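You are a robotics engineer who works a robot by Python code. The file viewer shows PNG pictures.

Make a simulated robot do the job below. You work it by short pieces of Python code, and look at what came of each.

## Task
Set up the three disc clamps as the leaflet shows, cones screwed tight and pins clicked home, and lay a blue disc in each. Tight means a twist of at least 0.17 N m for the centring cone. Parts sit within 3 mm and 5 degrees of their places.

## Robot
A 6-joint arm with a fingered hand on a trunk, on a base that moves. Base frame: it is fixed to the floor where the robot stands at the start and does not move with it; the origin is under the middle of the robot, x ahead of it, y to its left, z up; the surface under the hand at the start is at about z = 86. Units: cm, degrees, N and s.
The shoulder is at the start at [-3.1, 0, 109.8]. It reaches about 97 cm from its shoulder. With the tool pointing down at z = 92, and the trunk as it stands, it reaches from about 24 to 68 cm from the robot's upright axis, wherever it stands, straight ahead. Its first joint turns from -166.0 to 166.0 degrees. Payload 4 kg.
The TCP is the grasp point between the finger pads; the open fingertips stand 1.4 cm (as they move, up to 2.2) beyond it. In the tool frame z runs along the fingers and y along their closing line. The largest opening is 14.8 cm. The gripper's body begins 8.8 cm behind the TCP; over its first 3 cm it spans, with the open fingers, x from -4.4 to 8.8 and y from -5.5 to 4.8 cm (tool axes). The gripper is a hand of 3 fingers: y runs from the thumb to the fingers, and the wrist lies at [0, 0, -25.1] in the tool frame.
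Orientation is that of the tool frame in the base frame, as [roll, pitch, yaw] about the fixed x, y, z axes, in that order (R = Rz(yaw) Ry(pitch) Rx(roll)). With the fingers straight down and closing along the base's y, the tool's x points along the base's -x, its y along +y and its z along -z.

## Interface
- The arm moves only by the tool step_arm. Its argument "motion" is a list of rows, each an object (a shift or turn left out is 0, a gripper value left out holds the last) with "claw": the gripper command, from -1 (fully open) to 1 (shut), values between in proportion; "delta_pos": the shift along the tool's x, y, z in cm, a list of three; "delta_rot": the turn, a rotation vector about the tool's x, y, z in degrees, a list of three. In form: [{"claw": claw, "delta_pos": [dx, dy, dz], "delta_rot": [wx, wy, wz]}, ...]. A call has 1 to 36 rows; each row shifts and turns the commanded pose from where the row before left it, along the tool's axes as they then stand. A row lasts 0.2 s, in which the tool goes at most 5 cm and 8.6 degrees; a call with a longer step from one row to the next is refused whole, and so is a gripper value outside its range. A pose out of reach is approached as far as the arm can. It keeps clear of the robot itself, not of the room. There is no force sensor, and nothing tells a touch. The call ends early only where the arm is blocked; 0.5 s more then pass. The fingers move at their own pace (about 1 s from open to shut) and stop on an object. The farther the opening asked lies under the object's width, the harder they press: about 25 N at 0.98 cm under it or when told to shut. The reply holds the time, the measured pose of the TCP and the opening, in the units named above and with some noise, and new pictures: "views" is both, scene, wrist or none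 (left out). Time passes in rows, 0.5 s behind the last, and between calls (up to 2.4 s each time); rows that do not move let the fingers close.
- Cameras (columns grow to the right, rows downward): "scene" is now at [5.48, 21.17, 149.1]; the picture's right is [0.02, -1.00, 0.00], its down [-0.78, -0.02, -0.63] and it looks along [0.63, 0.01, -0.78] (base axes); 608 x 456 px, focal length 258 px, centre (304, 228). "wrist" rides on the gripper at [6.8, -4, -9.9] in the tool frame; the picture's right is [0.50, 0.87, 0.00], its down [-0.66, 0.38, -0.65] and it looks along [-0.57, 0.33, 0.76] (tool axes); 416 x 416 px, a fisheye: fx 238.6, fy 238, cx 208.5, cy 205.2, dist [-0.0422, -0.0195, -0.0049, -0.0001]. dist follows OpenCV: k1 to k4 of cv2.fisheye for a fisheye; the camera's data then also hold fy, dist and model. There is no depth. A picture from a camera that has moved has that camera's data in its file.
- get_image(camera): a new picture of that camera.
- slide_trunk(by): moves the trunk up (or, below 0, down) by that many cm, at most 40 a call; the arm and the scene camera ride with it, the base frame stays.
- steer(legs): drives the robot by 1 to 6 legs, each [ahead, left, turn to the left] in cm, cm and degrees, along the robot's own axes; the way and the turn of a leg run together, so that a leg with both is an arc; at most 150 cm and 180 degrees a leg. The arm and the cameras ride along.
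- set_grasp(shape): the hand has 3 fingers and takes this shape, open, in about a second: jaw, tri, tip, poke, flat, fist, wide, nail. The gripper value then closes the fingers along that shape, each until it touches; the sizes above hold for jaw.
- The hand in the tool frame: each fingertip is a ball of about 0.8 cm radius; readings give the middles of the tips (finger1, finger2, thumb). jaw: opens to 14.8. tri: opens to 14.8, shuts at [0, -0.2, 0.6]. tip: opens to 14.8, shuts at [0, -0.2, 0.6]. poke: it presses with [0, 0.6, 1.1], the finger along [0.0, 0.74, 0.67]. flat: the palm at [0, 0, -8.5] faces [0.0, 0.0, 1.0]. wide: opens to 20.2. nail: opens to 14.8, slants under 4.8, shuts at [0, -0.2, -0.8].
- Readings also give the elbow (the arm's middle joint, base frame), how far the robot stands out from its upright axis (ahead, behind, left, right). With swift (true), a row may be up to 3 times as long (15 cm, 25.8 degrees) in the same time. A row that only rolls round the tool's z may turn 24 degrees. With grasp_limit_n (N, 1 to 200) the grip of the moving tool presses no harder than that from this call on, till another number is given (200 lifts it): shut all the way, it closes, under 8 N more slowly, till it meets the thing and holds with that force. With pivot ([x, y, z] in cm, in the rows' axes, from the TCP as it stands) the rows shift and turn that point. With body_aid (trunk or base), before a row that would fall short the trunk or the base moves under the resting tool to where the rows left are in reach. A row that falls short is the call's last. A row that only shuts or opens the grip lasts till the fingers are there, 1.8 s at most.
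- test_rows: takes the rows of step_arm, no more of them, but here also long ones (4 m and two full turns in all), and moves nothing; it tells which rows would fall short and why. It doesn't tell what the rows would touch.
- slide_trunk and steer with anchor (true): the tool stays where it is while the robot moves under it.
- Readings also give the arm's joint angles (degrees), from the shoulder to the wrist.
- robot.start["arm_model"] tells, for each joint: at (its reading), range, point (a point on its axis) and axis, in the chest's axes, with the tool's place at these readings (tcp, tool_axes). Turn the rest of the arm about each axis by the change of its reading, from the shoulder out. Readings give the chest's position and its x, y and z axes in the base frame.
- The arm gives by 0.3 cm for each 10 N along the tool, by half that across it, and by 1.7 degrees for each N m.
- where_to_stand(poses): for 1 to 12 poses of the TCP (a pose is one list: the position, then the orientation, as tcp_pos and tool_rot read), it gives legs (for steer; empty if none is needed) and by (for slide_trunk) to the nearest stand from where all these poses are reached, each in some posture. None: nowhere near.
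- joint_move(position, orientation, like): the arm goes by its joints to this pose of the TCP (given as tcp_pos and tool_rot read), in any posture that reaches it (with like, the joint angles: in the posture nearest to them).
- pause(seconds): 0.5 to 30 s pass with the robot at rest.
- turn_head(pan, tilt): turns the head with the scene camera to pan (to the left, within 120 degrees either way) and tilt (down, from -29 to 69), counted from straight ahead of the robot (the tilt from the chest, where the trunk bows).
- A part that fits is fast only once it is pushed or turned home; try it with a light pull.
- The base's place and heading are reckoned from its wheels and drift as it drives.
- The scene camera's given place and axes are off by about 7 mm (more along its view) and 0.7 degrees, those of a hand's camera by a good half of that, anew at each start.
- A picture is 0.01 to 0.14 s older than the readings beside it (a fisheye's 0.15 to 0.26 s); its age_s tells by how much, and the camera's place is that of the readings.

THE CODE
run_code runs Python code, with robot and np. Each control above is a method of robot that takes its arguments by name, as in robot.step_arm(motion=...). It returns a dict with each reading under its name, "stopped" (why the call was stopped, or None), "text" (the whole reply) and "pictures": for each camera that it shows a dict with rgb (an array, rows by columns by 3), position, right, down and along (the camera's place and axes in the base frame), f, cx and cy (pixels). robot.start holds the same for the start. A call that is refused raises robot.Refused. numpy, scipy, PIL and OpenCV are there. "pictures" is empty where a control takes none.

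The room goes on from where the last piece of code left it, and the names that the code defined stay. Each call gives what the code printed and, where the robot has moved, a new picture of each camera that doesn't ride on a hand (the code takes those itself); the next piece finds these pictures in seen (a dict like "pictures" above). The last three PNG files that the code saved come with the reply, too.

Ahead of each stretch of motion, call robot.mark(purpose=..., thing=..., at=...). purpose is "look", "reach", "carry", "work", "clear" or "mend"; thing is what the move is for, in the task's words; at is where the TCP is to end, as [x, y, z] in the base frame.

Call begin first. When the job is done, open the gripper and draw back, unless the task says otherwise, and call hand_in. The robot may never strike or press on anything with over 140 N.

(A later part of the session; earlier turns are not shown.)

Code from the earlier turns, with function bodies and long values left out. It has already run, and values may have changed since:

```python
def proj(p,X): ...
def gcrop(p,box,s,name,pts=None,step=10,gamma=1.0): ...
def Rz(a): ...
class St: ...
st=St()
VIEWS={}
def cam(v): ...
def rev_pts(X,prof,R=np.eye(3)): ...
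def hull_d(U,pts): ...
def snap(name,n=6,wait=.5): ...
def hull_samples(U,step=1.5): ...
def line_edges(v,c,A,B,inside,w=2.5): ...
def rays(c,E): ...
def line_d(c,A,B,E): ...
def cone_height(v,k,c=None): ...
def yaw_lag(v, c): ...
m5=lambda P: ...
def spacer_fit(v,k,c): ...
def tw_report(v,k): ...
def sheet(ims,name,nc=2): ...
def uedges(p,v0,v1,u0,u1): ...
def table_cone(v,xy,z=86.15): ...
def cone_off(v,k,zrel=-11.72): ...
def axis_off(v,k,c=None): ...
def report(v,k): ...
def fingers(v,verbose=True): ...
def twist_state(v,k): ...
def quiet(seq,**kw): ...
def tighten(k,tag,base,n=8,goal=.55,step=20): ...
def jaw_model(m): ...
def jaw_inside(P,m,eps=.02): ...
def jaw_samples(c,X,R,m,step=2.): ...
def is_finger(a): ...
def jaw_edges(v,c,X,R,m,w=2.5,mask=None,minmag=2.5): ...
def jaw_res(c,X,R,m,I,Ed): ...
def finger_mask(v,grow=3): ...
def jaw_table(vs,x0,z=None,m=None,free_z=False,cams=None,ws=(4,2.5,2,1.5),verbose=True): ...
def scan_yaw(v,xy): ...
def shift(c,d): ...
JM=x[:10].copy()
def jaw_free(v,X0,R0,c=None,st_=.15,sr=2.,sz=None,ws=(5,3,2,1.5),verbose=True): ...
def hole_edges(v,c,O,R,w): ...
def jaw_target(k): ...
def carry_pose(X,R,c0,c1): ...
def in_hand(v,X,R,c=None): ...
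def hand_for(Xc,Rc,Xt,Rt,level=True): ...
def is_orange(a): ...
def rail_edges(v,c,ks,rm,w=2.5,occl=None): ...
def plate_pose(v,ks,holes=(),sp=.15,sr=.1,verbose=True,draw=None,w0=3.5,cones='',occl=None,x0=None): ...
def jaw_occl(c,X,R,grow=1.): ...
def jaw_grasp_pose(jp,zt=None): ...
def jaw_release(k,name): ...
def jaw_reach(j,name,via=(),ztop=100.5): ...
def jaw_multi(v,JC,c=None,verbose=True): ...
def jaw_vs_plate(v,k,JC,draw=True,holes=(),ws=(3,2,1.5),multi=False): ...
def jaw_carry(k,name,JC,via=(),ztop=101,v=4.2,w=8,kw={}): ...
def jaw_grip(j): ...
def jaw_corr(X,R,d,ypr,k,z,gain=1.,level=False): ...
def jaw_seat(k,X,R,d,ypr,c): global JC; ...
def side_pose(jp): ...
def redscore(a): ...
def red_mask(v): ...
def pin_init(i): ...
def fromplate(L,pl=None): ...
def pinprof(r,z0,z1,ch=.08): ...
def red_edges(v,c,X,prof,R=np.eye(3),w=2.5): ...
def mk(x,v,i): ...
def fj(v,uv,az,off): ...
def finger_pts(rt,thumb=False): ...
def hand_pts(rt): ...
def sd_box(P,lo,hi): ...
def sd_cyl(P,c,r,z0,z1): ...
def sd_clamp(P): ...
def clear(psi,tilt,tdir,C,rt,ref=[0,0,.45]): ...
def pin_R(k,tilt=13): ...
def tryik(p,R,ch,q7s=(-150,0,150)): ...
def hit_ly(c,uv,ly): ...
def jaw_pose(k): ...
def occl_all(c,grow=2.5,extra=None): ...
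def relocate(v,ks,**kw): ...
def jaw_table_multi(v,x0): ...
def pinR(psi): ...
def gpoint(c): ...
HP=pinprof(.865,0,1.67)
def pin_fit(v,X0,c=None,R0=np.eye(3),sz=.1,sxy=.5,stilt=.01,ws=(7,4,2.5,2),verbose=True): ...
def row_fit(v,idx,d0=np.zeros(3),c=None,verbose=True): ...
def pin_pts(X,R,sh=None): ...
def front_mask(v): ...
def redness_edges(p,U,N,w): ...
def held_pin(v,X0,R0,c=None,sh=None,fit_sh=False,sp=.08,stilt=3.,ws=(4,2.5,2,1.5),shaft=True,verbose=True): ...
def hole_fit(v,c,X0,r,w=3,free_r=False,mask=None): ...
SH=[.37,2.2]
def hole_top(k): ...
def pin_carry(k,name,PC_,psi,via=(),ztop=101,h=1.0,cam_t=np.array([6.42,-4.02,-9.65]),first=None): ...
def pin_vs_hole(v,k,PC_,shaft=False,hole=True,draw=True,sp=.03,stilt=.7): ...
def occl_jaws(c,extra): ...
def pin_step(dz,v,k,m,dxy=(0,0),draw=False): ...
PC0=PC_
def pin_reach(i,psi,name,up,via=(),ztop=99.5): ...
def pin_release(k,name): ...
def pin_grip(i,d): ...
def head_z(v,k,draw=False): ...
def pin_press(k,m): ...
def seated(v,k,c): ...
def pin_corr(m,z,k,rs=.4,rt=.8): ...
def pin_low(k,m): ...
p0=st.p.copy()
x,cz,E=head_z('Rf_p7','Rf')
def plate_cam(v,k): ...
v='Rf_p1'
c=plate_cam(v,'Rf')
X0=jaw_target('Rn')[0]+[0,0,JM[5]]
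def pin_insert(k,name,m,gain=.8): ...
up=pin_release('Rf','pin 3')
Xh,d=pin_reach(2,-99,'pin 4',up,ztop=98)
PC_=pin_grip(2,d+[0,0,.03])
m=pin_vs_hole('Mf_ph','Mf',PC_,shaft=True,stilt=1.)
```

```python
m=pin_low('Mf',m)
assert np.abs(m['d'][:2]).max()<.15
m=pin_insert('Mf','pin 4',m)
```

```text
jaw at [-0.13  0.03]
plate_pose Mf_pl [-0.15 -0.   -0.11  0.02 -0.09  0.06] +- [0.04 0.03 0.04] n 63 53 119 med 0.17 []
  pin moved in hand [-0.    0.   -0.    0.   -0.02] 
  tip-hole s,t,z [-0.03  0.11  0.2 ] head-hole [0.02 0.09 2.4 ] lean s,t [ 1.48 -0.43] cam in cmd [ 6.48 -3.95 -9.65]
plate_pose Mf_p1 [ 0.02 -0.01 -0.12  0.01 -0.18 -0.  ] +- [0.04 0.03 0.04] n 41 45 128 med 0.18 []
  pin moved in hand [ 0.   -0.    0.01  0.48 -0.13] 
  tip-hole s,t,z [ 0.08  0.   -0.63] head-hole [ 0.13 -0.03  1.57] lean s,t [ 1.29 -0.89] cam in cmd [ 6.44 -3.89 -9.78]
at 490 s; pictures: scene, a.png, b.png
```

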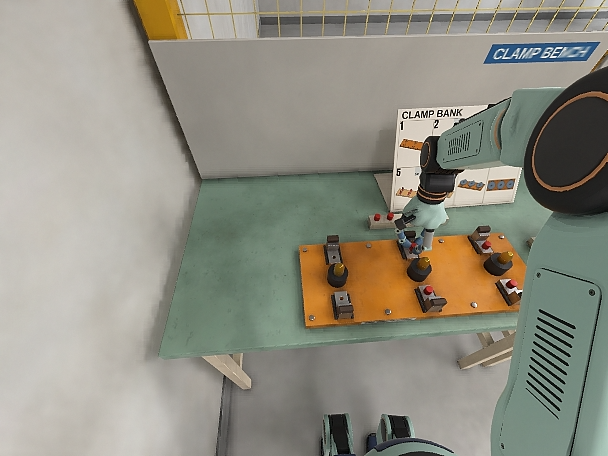

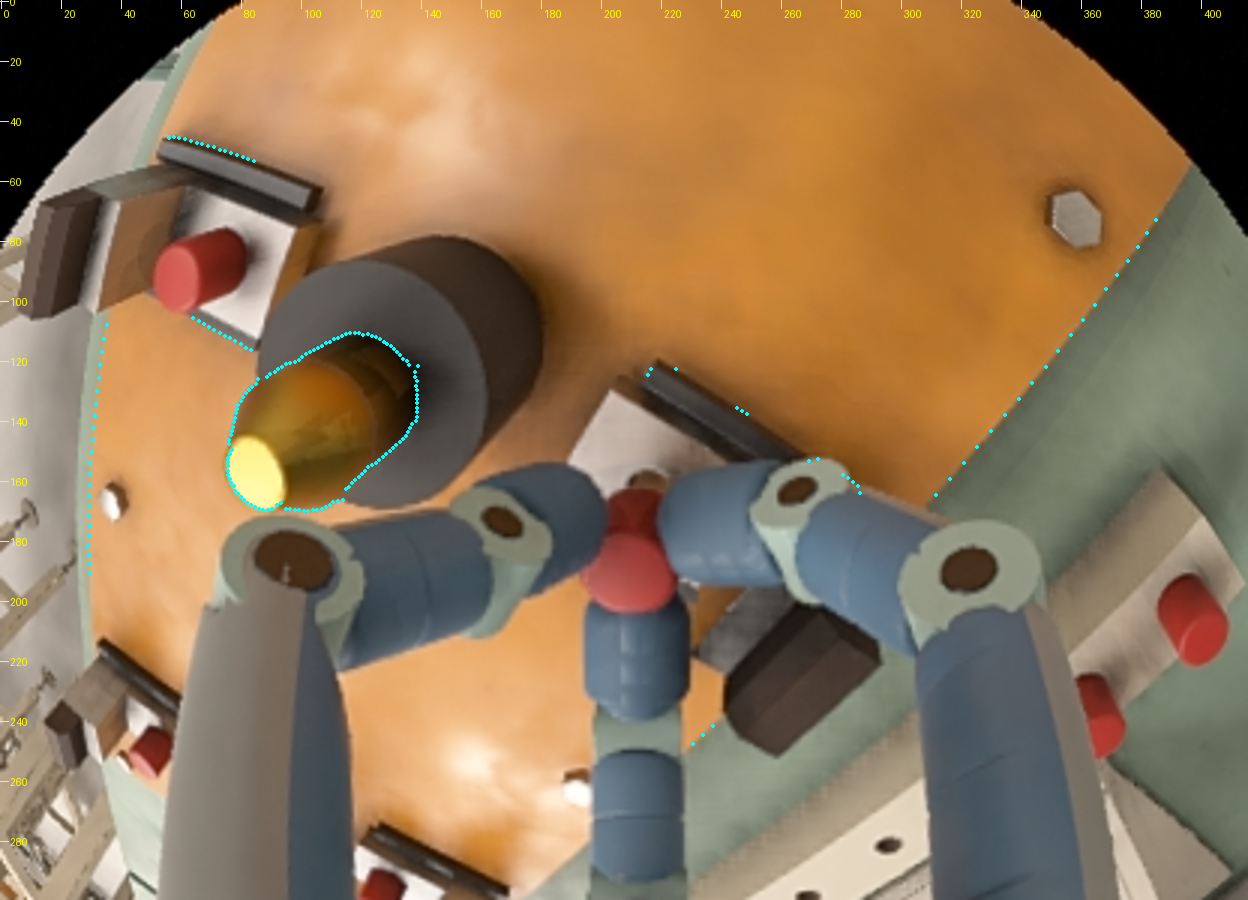

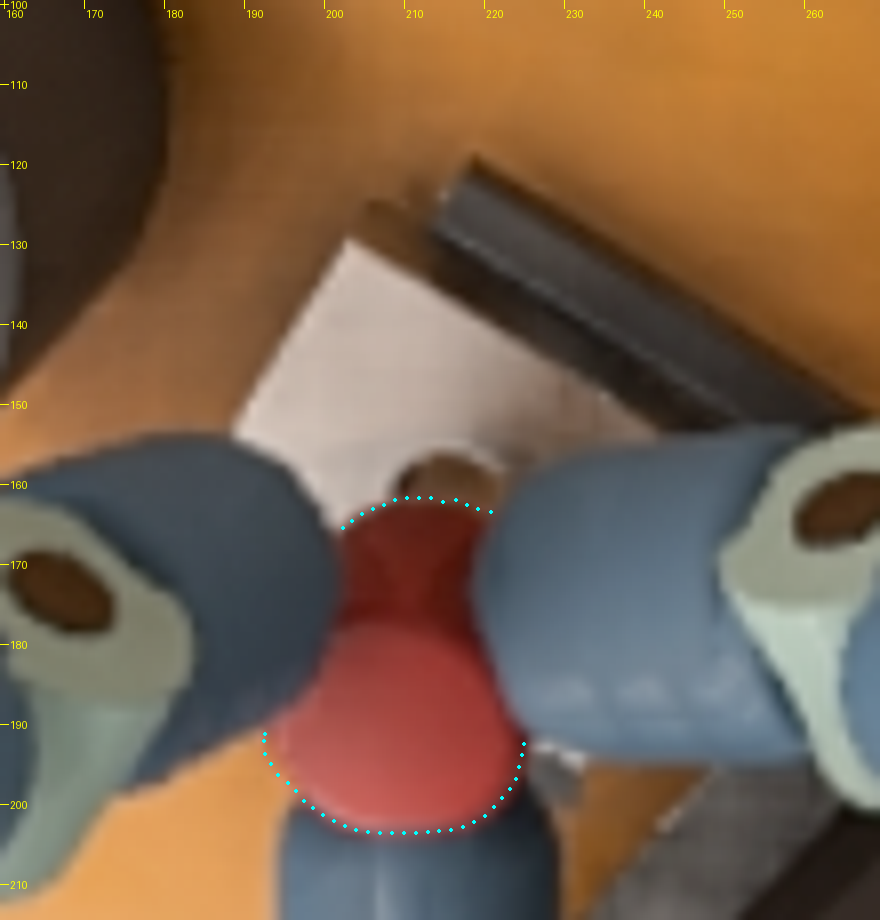

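```python
def pin_press(k,m,extra=.58):
    assert m['d'][2]<-.45
    head=(m['Xp']-m['Xh']);X,a=jaw_target(k);tip=m['Xp']-m['Rp'][:,2]*SH[1];t1=(X-tip)[:2]*.7;t2=(X-m['Xp'])[:2]*.7;D=head[2]+extra;p0=st.p.copy()
    rows=[(p0+np.r_[t1+(t2-t1)*np.clip((z-.6)/1.,0,1),-z],st.R,st.claw) for z in np.r_[np.arange(.3,D-.1,.33),D]]
    quiet(rows);snap(k+'_p5');x,cz,E=head_z(k+'_p5',k);print('pressed: head',x,'tcp-cmd',np.array(st.r['tcp_pos'])-st.p,'cam-cmd %.2f'%(cz-st.p[2]))
    gcrop(VIEWS[k+'_p5'],(160,100,270,215),8,'a.png',gamma=.8,step=10,pts=E)
    assert x[2]<.15,'not home'
    up=np.clip(cz-st.p[2]-9.75,.8,1.3);p0=st.p.copy();quiet([(p0+[0,0,z*up],st.R,st.claw) for z in (.4,.75,1.)])
    snap(k+'_p6');x,cz,E=head_z(k+'_p6',k);print('pulled: head',x,'tcp-cmd',np.array(st.r['tcp_pos'])-st.p,'cam-cmd %.2f'%(cz-st.p[2]))
    gcrop(VIEWS[k+'_p6'],(160,100,270,215),8,'b.png',gamma=.8,step=10,pts=E)
    return x
x=pin_press('Mf',m)
```

```text
pressed: head [ 0.01 -0.09 -0.03] tcp-cmd [ 0.16 -0.14  0.32] cam-cmd 10.71
pulled: head [ 0.02 -0.11 -0.08] tcp-cmd [ 0.07 -0.13 -0.43] cam-cmd 9.91
at 494 s; pictures: scene, a.png, b.png
```

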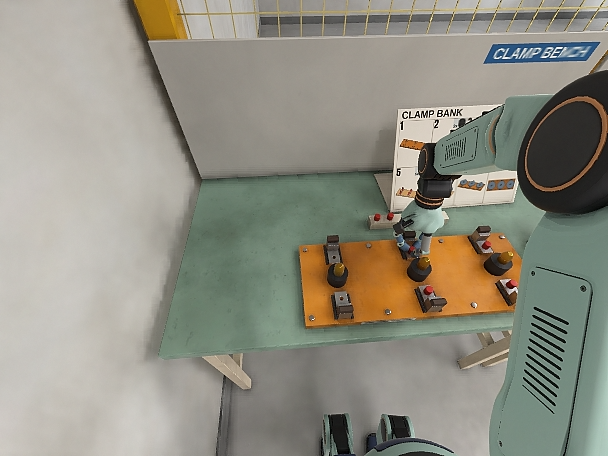

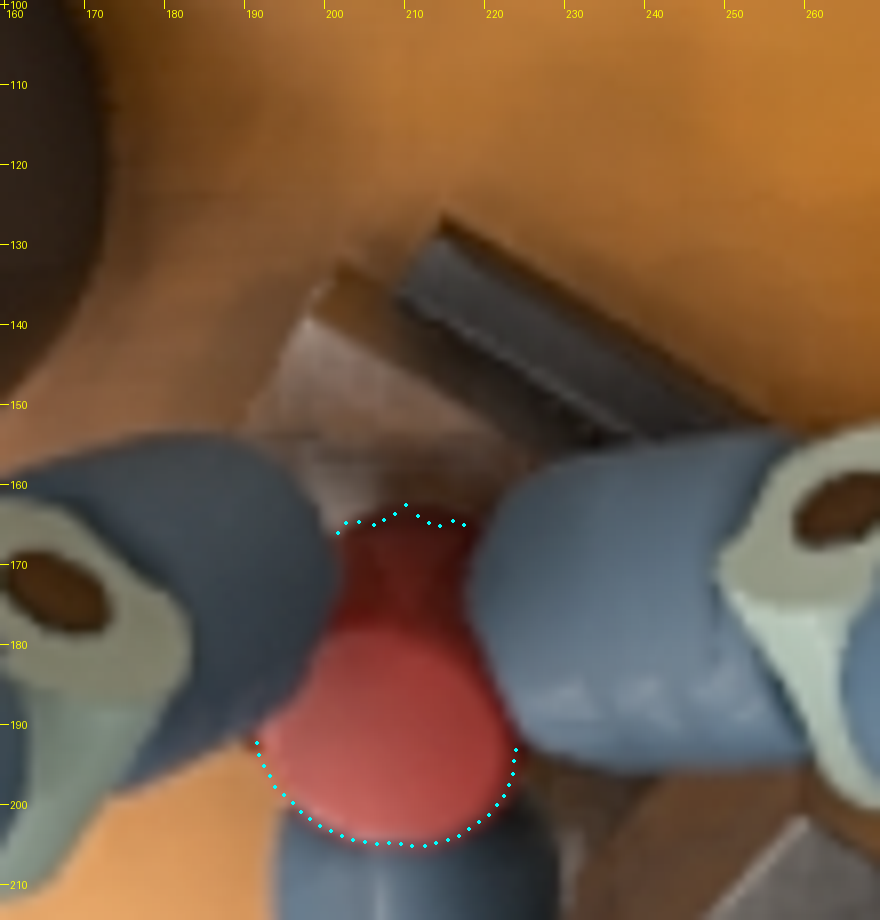

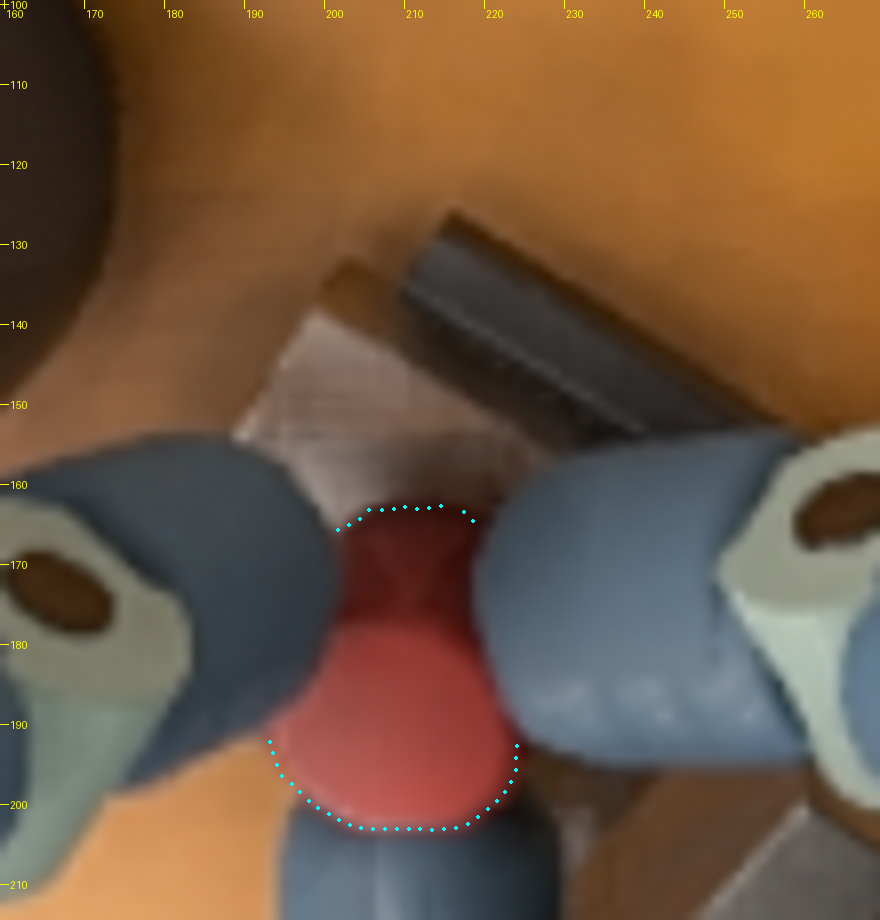

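```python
up=pin_release('Mf','pin 4')
Xh,d=pin_reach(1,-99,'pin 5',up,ztop=98)
```

```text
released [[1.33, 0.69, 0.32], [-1.36, 0.76, 0.28], [-0.01, -1.85, 0.4]] 2.76
rows 10 maxerr 0.00 qmin [  4.    25.01   0.    54.69  -2.89  58.73 -10.48] qmax [ 6.46 47.9   0.   93.87  1.68 83.08  4.58] qend [ 4.   47.9   0.   55.9   1.68 79.32  4.53]
t 496.6 tcp [53.07, 29.09, 92.66] err [ 0.01 -0.02 -0.23] roterr [ 0. -0.  0.] open 3.03 q [4.1, 47.9, 0.0, 56.3, 1.7, 79.0, 4.4] stopped None
p1_pre row offset [0.02 0.04 0.05 0.02] pins 2 med 0.19
p1_pre head [52.96 29.17 88.87] moved [-0.  0. -0. -0.  0.] n 69 med 0.15
to go [ 0.02  0.01 -2.16]
at 497 s; pictures: scene, b.png
```

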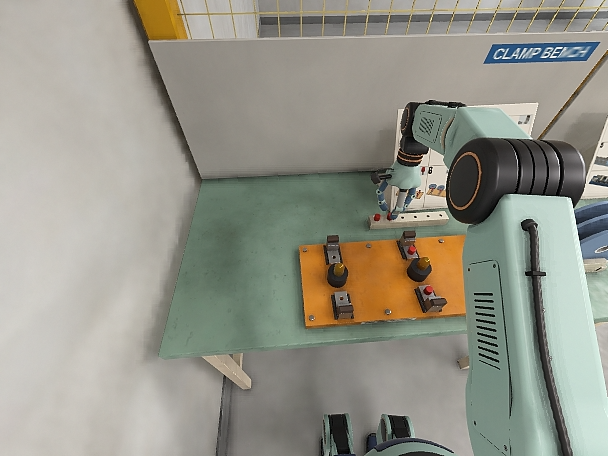

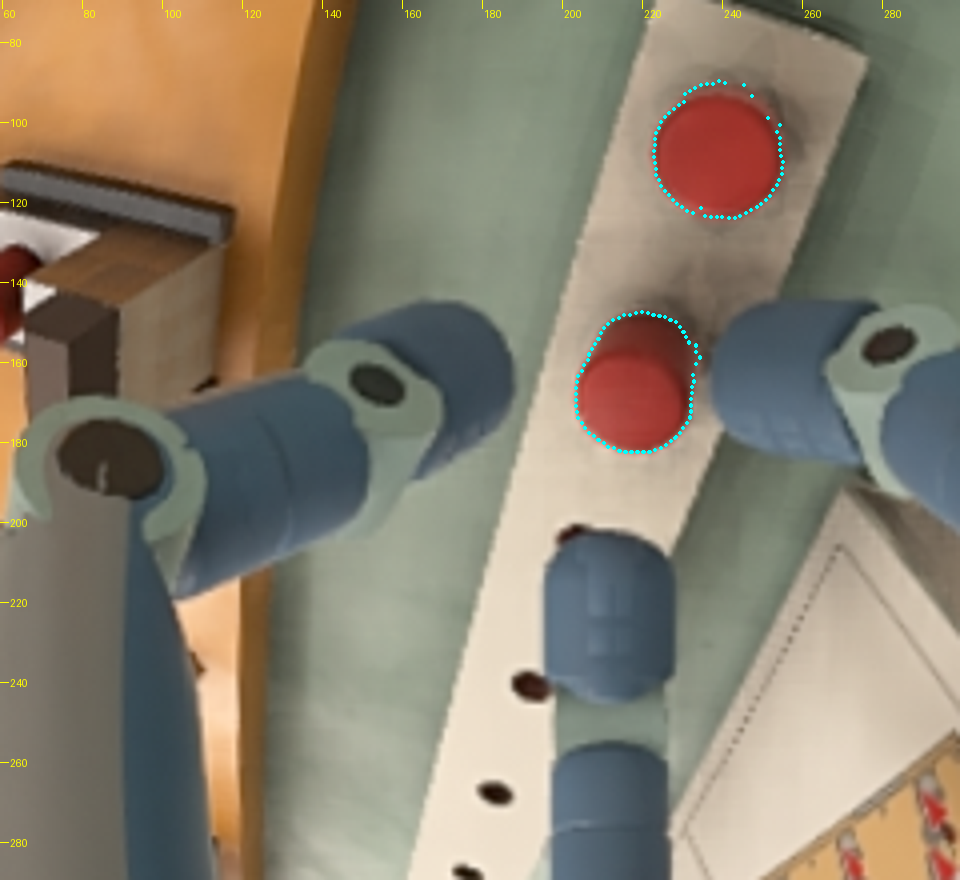

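```python
PC_=pin_grip(1,d+[0,0,.03])
assert np.abs(PC_[0]-PC0[0]).max()<.3
PC_=(PC_[0]*.5+.5*PC0[0],PC_[1])
p=pin_carry('Lf','pin 5',PC_,-84.5,ztop=99)
m=pin_vs_hole('Lf_ph','Lf',PC_,shaft=True,stilt=1.5,sp=.04)
```

```text
p1_grasp row offset [0.11 0.07 0.21 0.  ] pins 1 med 0.16
grasp error [-0.06 -0.02  0.17]
[[1.0, 0.64, 0.27], [-1.13, 0.62, 0.17], [0.03, -1.55, 0.24]] 2.55
p1_grasp pin [53.01 29.24 89.02] tilt [0.4  0.15] moved [-0.04  0.04 -0.01 -0.15  0.4   0.37  2.2 ] n 42 0 med 0.16
vs first pin (tool axes) [ 0.07 -0.   -0.12] [ 0.78 -1.75  0.33]
rows 12 maxerr 0.00 qmin [-16.22  24.96   0.    54.42  -0.27  62.37   4.52] qmax [ 3.99 48.53  0.   92.98  1.69 84.2  10.96] qend [-16.13  27.92   0.    92.98  -0.27  62.37  10.88]
t 502.6 tcp [38.87, 46.88, 93.96] err [ 0.01 -0.   -0.21] roterr [ 0.09  0.11 -0.1 ] open 2.54 q [-16.0, 27.9, 0.0, 93.3, -0.2, 62.1, 10.8] stopped None
plate_pose Lf_ph [ 0.05 -0.03 -0.02  0.12 -0.08  0.03] +- [0.05 0.06 0.03] n 78 110 111 med 0.16 []
  hole seen off by [-0.04 -0.03  0.  ] n 13
  pin moved in hand [-0.05  0.02  0.01  1.24  1.61] 
  tip-hole s,t,z [-0.    0.17  1.05] head-hole [0.07 0.12 3.25] lean s,t [ 1.93 -1.3 ] cam in cmd [ 6.47 -3.94 -9.72]
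at 503 s; pictures: scene, a.png, b.png
```

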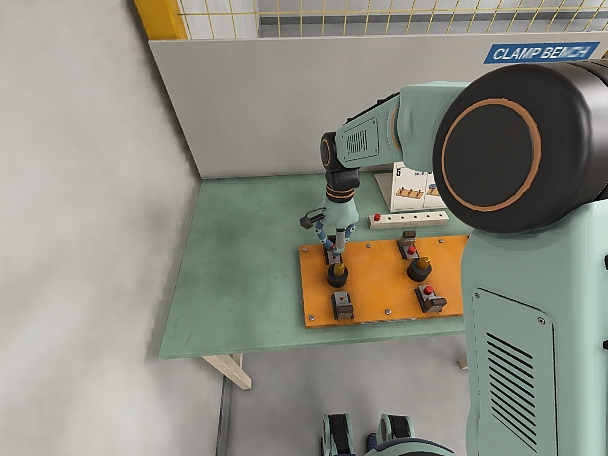

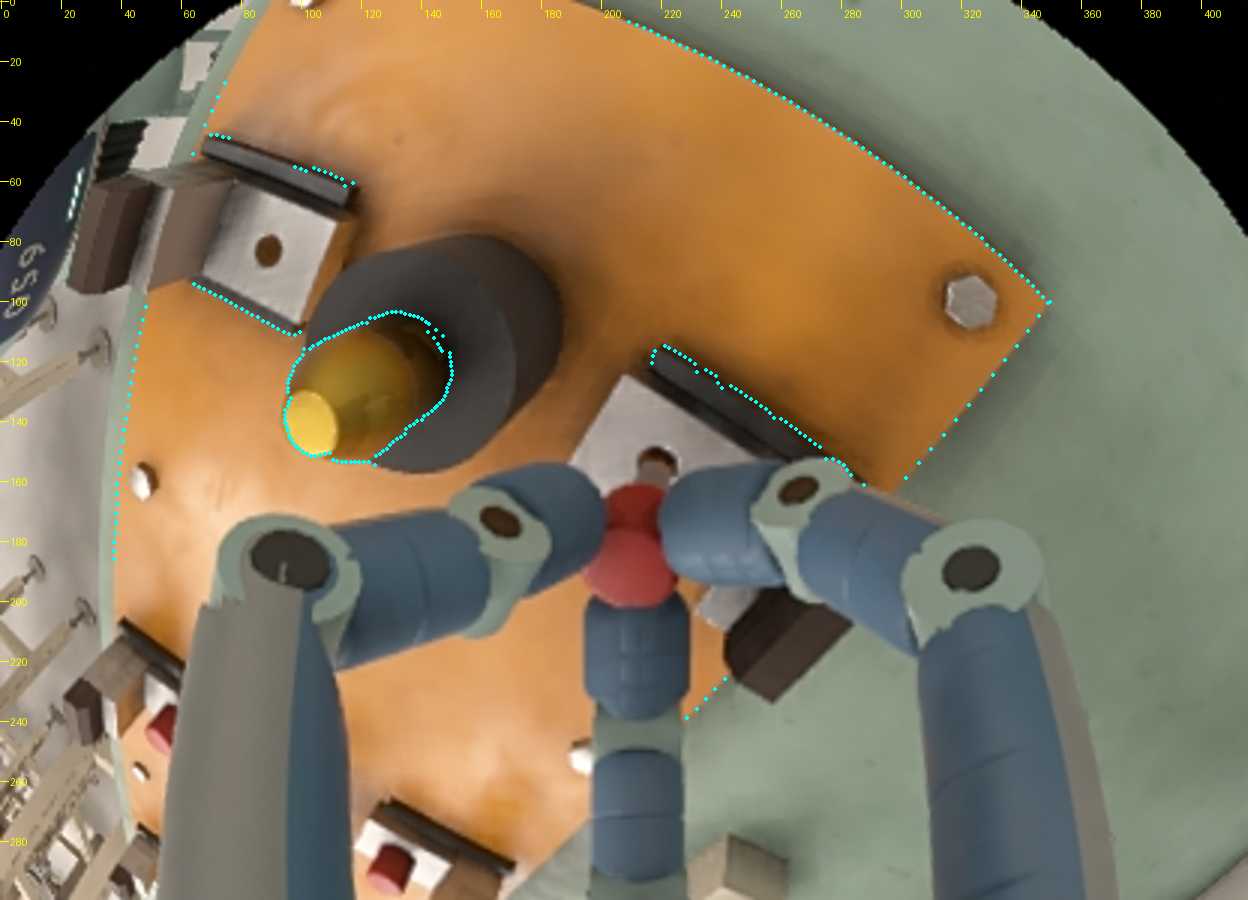

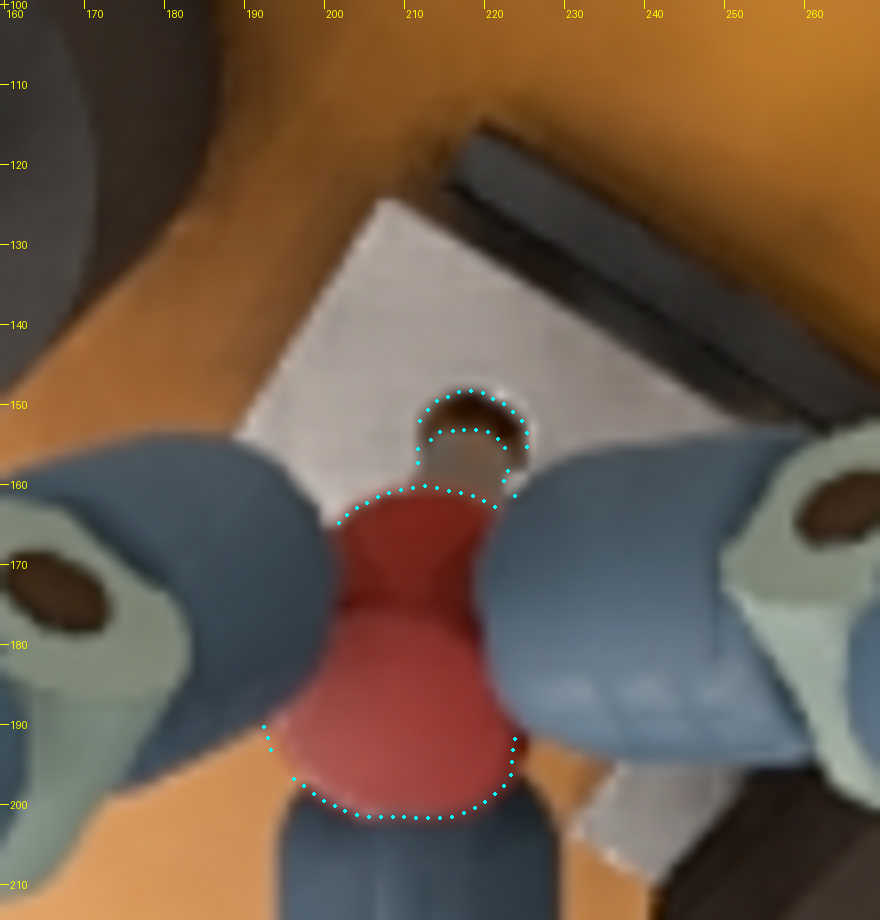

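```python
m=pin_low('Lf',m)
assert np.abs(m['d'][:2]).max()<.15
m=pin_insert('Lf','pin 5',m)
x=pin_press('Lf',m)
```

```text
jaw at [ 0.01 -0.  ]
plate_pose Lf_pl [-0.08 -0.01 -0.13  0.06 -0.2   0.03] +- [0.04 0.04 0.03] n 81 102 120 med 0.16 []
  pin moved in hand [-0.01  0.01 -0.    0.   -0.03] 
  tip-hole s,t,z [-0.01  0.    0.18] head-hole [ 0.03 -0.01  2.38] lean s,t [ 1.02 -0.21] cam in cmd [ 6.47 -3.95 -9.67]
plate_pose Lf_p1 [-0.07  0.02 -0.1   0.24 -0.06  0.04] +- [0.04 0.06 0.03] n 80 93 128 med 0.19 []
  pin moved in hand [-0.    0.01  0.    0.25  0.33] 
  tip-hole s,t,z [-0.01  0.04 -0.63] head-hole [0.04 0.02 1.57] lean s,t [ 1.33 -0.61] cam in cmd [ 6.46 -3.97 -9.8 ]
pressed: head [ 0.05 -0.    0.06] tcp-cmd [0.03 0.01 0.31] cam-cmd 10.77
pulled: head [0.06 0.   0.11] tcp-cmd [ 0.02 -0.01 -0.44] cam-cmd 9.94
at 510 s; pictures: scene, a.png, b.png
```

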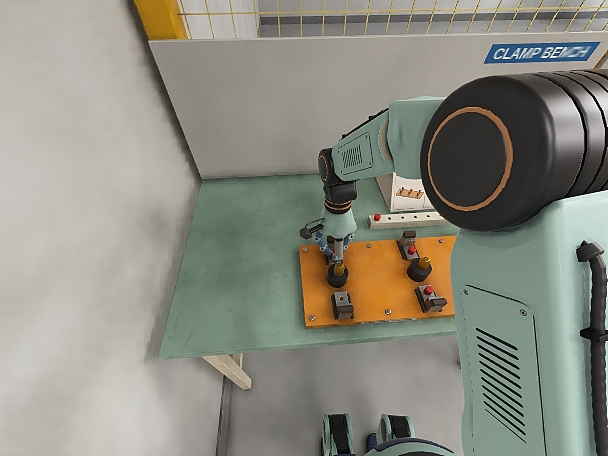

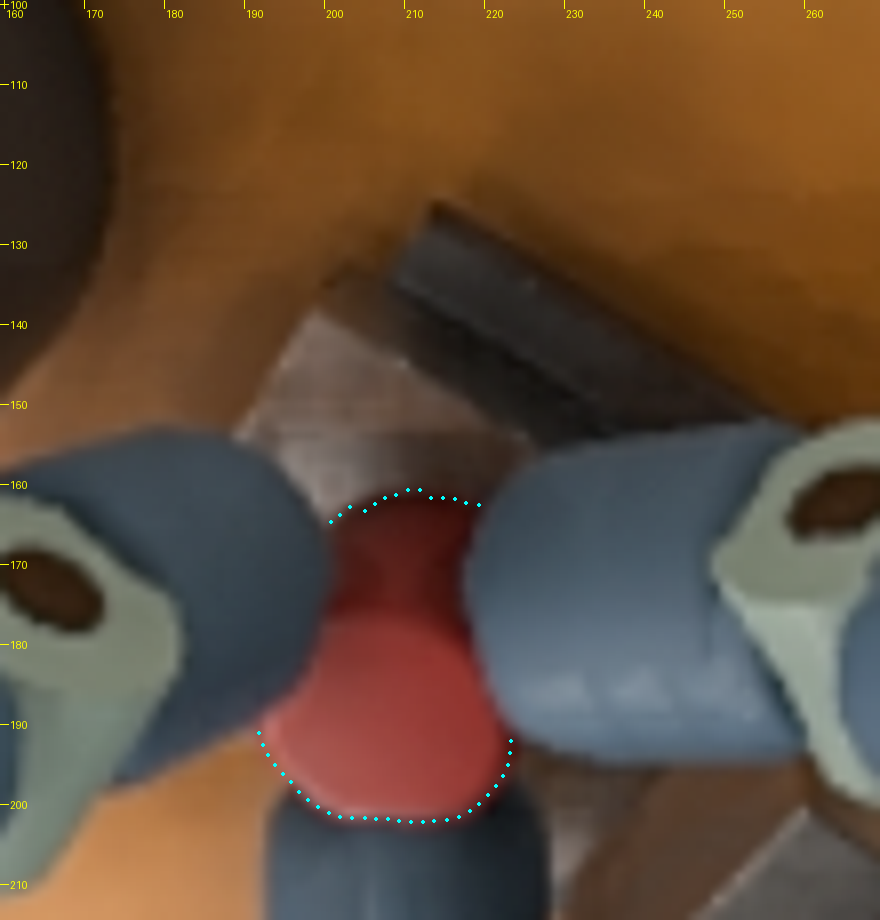

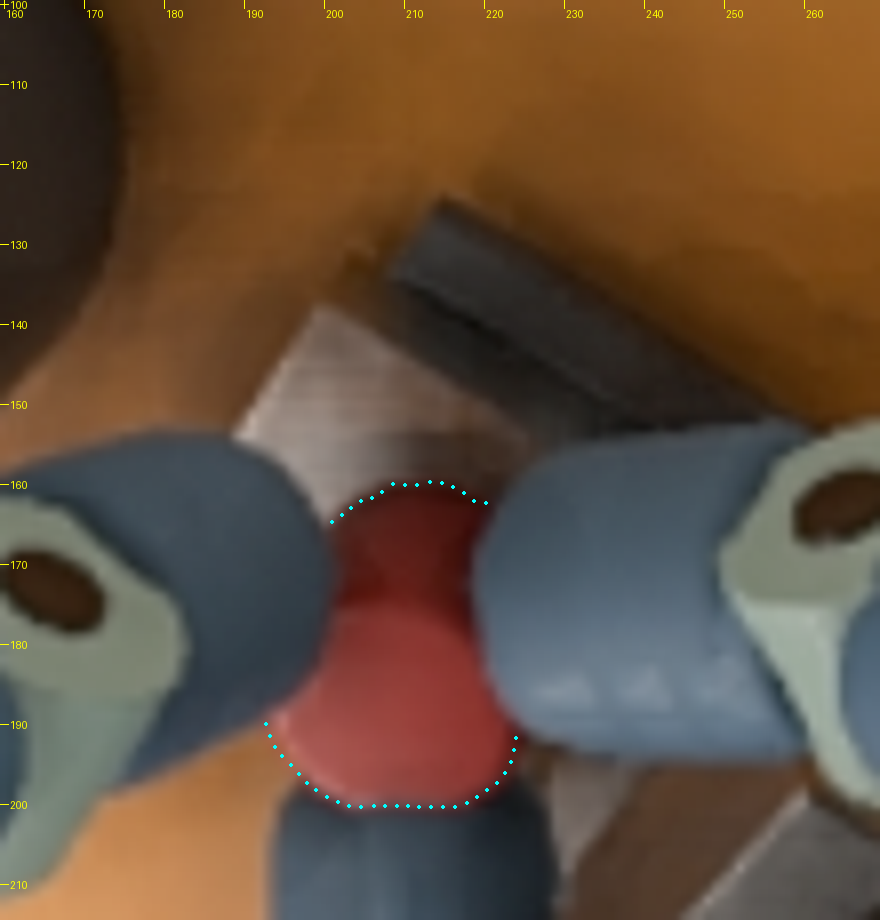

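```python
up=pin_release('Lf','pin 5')
Xh,d=pin_reach(0,0,'pin 6',up,ztop=98)
```

```text
released [[1.33, 0.7, 0.27], [-1.22, 0.57, 0.33], [-0.01, -1.88, 0.41]] 2.71
rows 17 maxerr 0.00 qmin [-16.54  24.63   0.    74.73 -14.88  59.45 -77.53] qmax [-5.42 37.89  0.   94.29 -1.48 70.58 12.09] qend [ -5.42  37.89   0.    75.84 -14.88  59.46 -76.79]
t 514.2 tcp [52.61, 33.12, 92.63] err [ 0.06 -0.12 -0.26] roterr [0.2 0.  0.1] open 2.98 q [-5.3, 38.2, 0.0, 75.4, -14.6, 59.6, -77.3] stopped None
p0_pre row offset [-0.02 -0.01  0.07  0.  ] pins 1 med 0.13
p0_pre head [52.53 33.1  88.89] moved [-0. -0.  0. -0. -0.] n 68 med 0.13
to go [ 0.01 -0.03 -2.14]
at 515 s; pictures: scene, b.png
```

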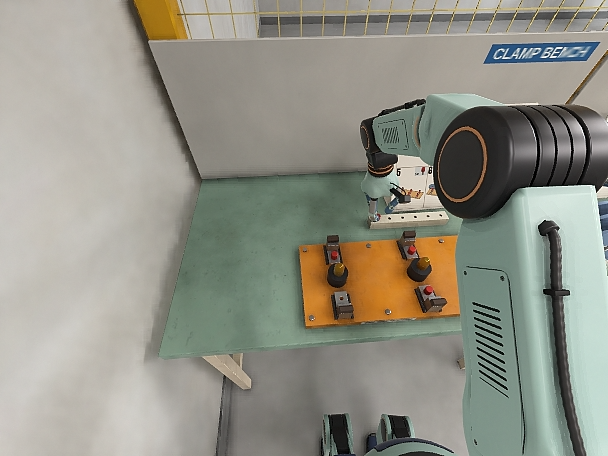

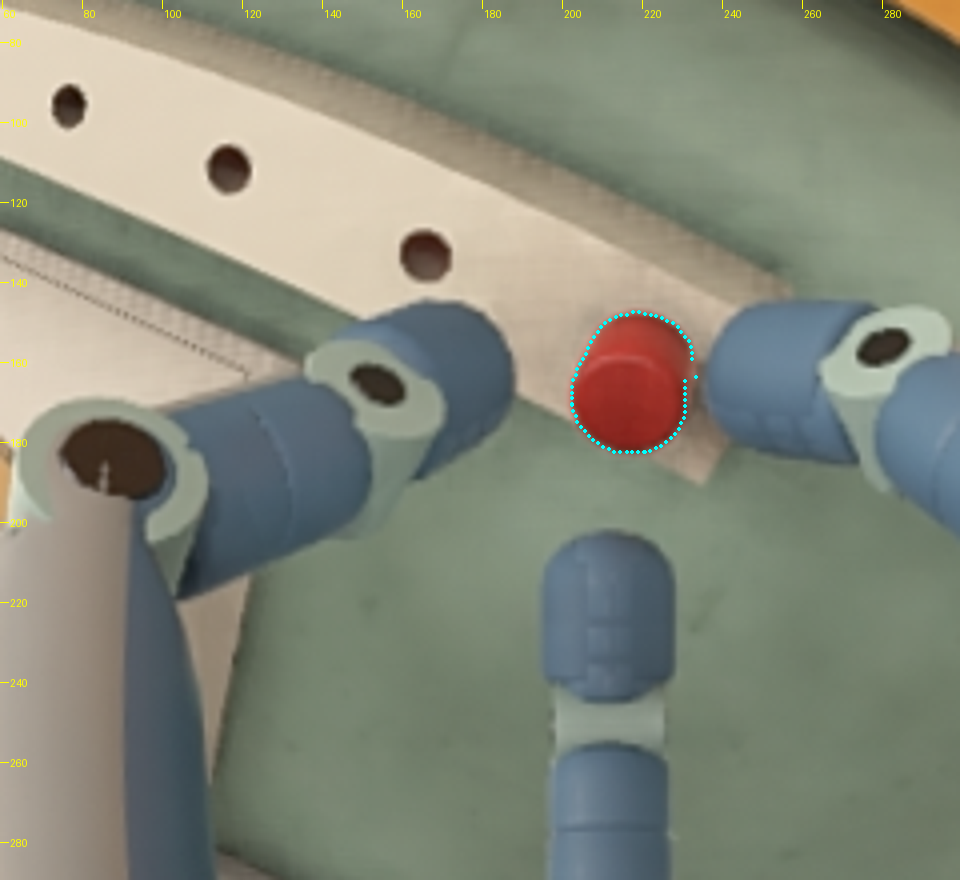

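```python
PC_=pin_grip(0,d+[0,0,.03])
assert np.abs(PC_[0]-PC0[0]).max()<.3
p=pin_carry('Ln','pin 6',PC_,95.5,ztop=101)
m=pin_vs_hole('Ln_ph','Ln',PC_,shaft=True,stilt=1.5,sp=.04);seated('Ln_ph','Lf',m['c'])
```

```text
[[1.02, 0.52, 0.15], [-1.03, 0.67, 0.25], [-0.03, -1.53, 0.36]] 2.47
p0_grasp pin [52.66 32.92 88.9 ] tilt [ 0.17 -0.08] moved [0.03 0.01 0.02 0.08 0.17 0.37 2.2 ] n 41 0 med 0.14
vs first pin (tool axes) [-0.03  0.   -0.02] [ 0.5  -1.97  0.37]
rows 20 maxerr 0.00 qmin [ -24.14   -4.83    0.     73.47  -19.69   21.7  -151.24] qmax [ -5.38  38.63   0.   137.53 -13.22  66.03 -76.48] qend [ -23.69    2.29    0.    137.53  -19.69   21.7  -144.71]
t 521.6 tcp [26.73, 45.72, 93.95] err [ 0.11  0.12 -0.26] roterr [-0.02  0.2  -0.1 ] open 2.47 q [-23.6, 2.7, 0.0, 137.3, -19.5, 21.6, -144.8] stopped None
plate_pose Ln_ph [-0.2   0.1  -0.04 -0.02 -0.42  0.02] +- [0.05 0.03 0.04] n 94 101 111 med 0.14 []
  hole seen off by [-0.02  0.03  0.  ] n 17
  pin moved in hand [ 0.03 -0.01 -0.02  0.2  -2.18] 
  tip-hole s,t,z [-0.   -0.16  0.94] head-hole [ 0.09 -0.16  3.14] lean s,t [2.28 0.09] cam in cmd [ 6.34 -3.88 -9.62]
pin Lf in Ln_ph head off home [-0.01 -0.    0.17] 58
at 522 s; pictures: scene, a.png, b.png
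```

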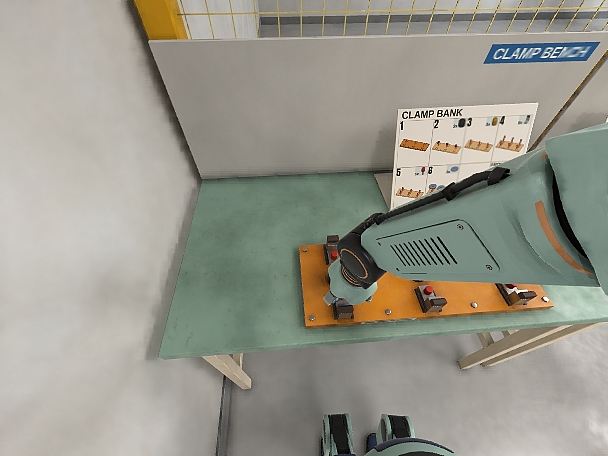

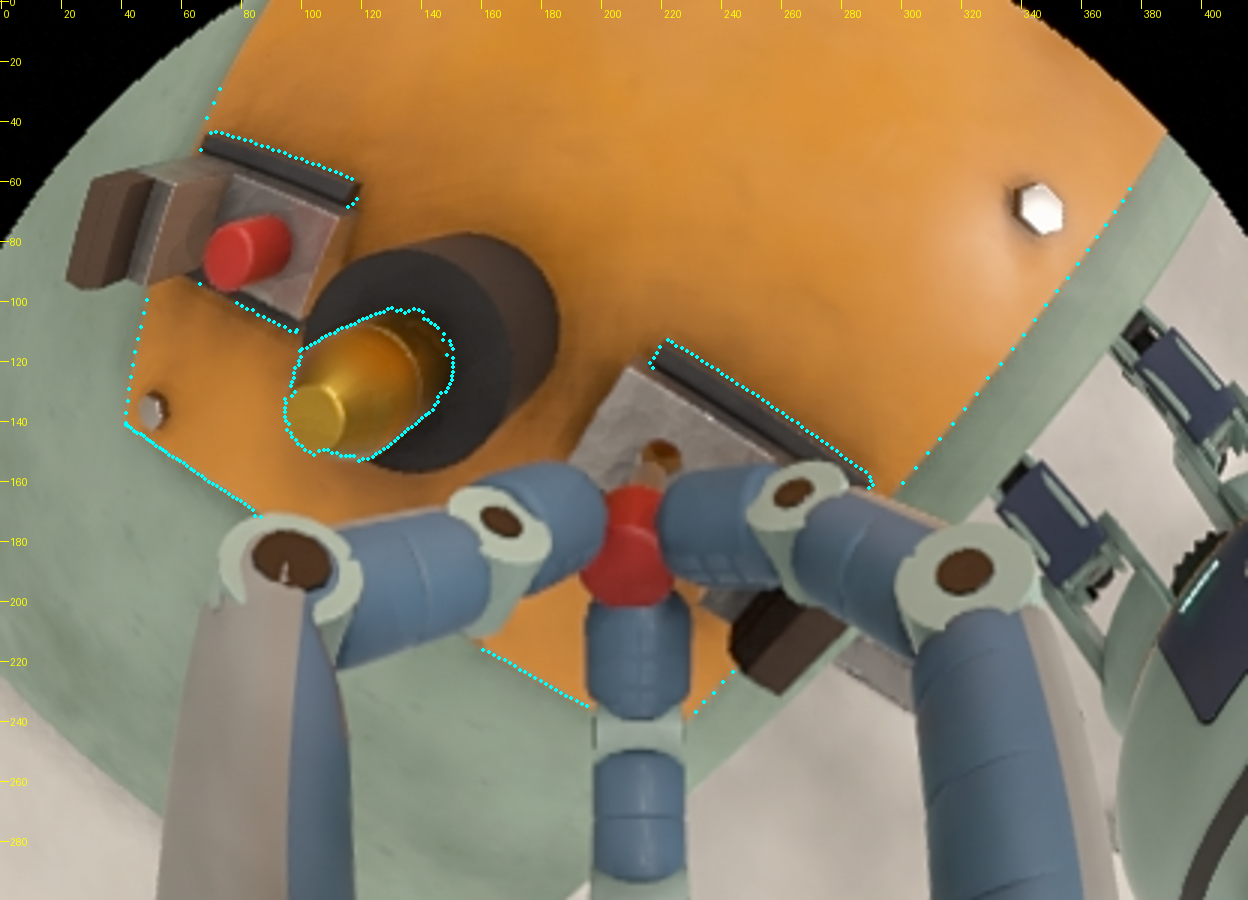

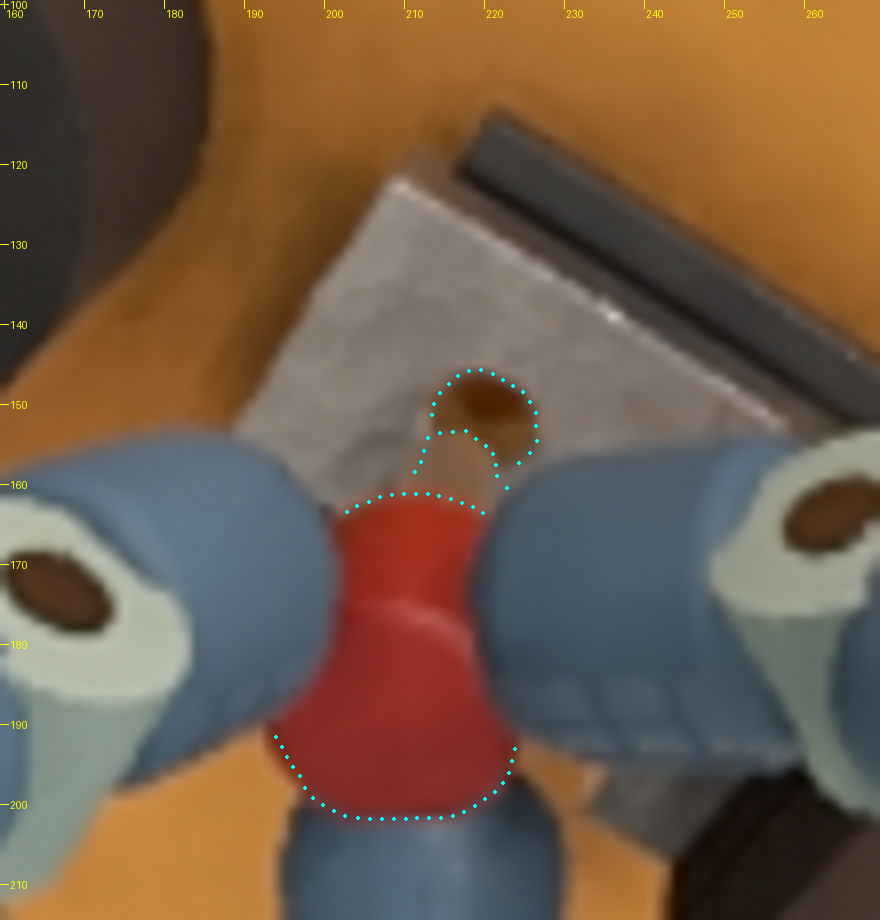

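```python
m=pin_low('Ln',m)
assert np.abs(m['d'][:2]).max()<.15
m=pin_insert('Ln','pin 6',m)
x=pin_press('Ln',m)
```

```text
jaw at [-0.02  0.03]
plate_pose Ln_pl [-0.04 -0.02 -0.06 -0.09 -0.25 -0.  ] +- [0.04 0.04 0.04] n 85 103 117 med 0.11 []
  pin moved in hand [0. 0. 0. 0. 0.] 
  tip-hole s,t,z [-0.04  0.01  0.27] head-hole [0.02 0.01 2.47] lean s,t [1.74 0.11] cam in cmd [ 6.37 -3.85 -9.68]
plate_pose Ln_p1 [-0.07  0.08 -0.1  -0.08 -0.26  0.08] +- [0.04 0.03 0.04] n 78 106 123 med 0.14 []
  pin moved in hand [-0.01  0.02  0.01  0.01 -0.25] 
  tip-hole s,t,z [-0.01 -0.03 -0.7 ] head-hole [ 0.07 -0.03  1.5 ] lean s,t [1.92 0.17] cam in cmd [ 6.38 -3.85 -9.71]
pressed: head [-0.03  0.   -0.02] tcp-cmd [0.1  0.02 0.23] cam-cmd 10.71
pulled: head [-0.05  0.    0.06] tcp-cmd [ 0.08  0.02 -0.36] cam-cmd 10.01
at 528 s; pictures: scene, a.png, b.png
```

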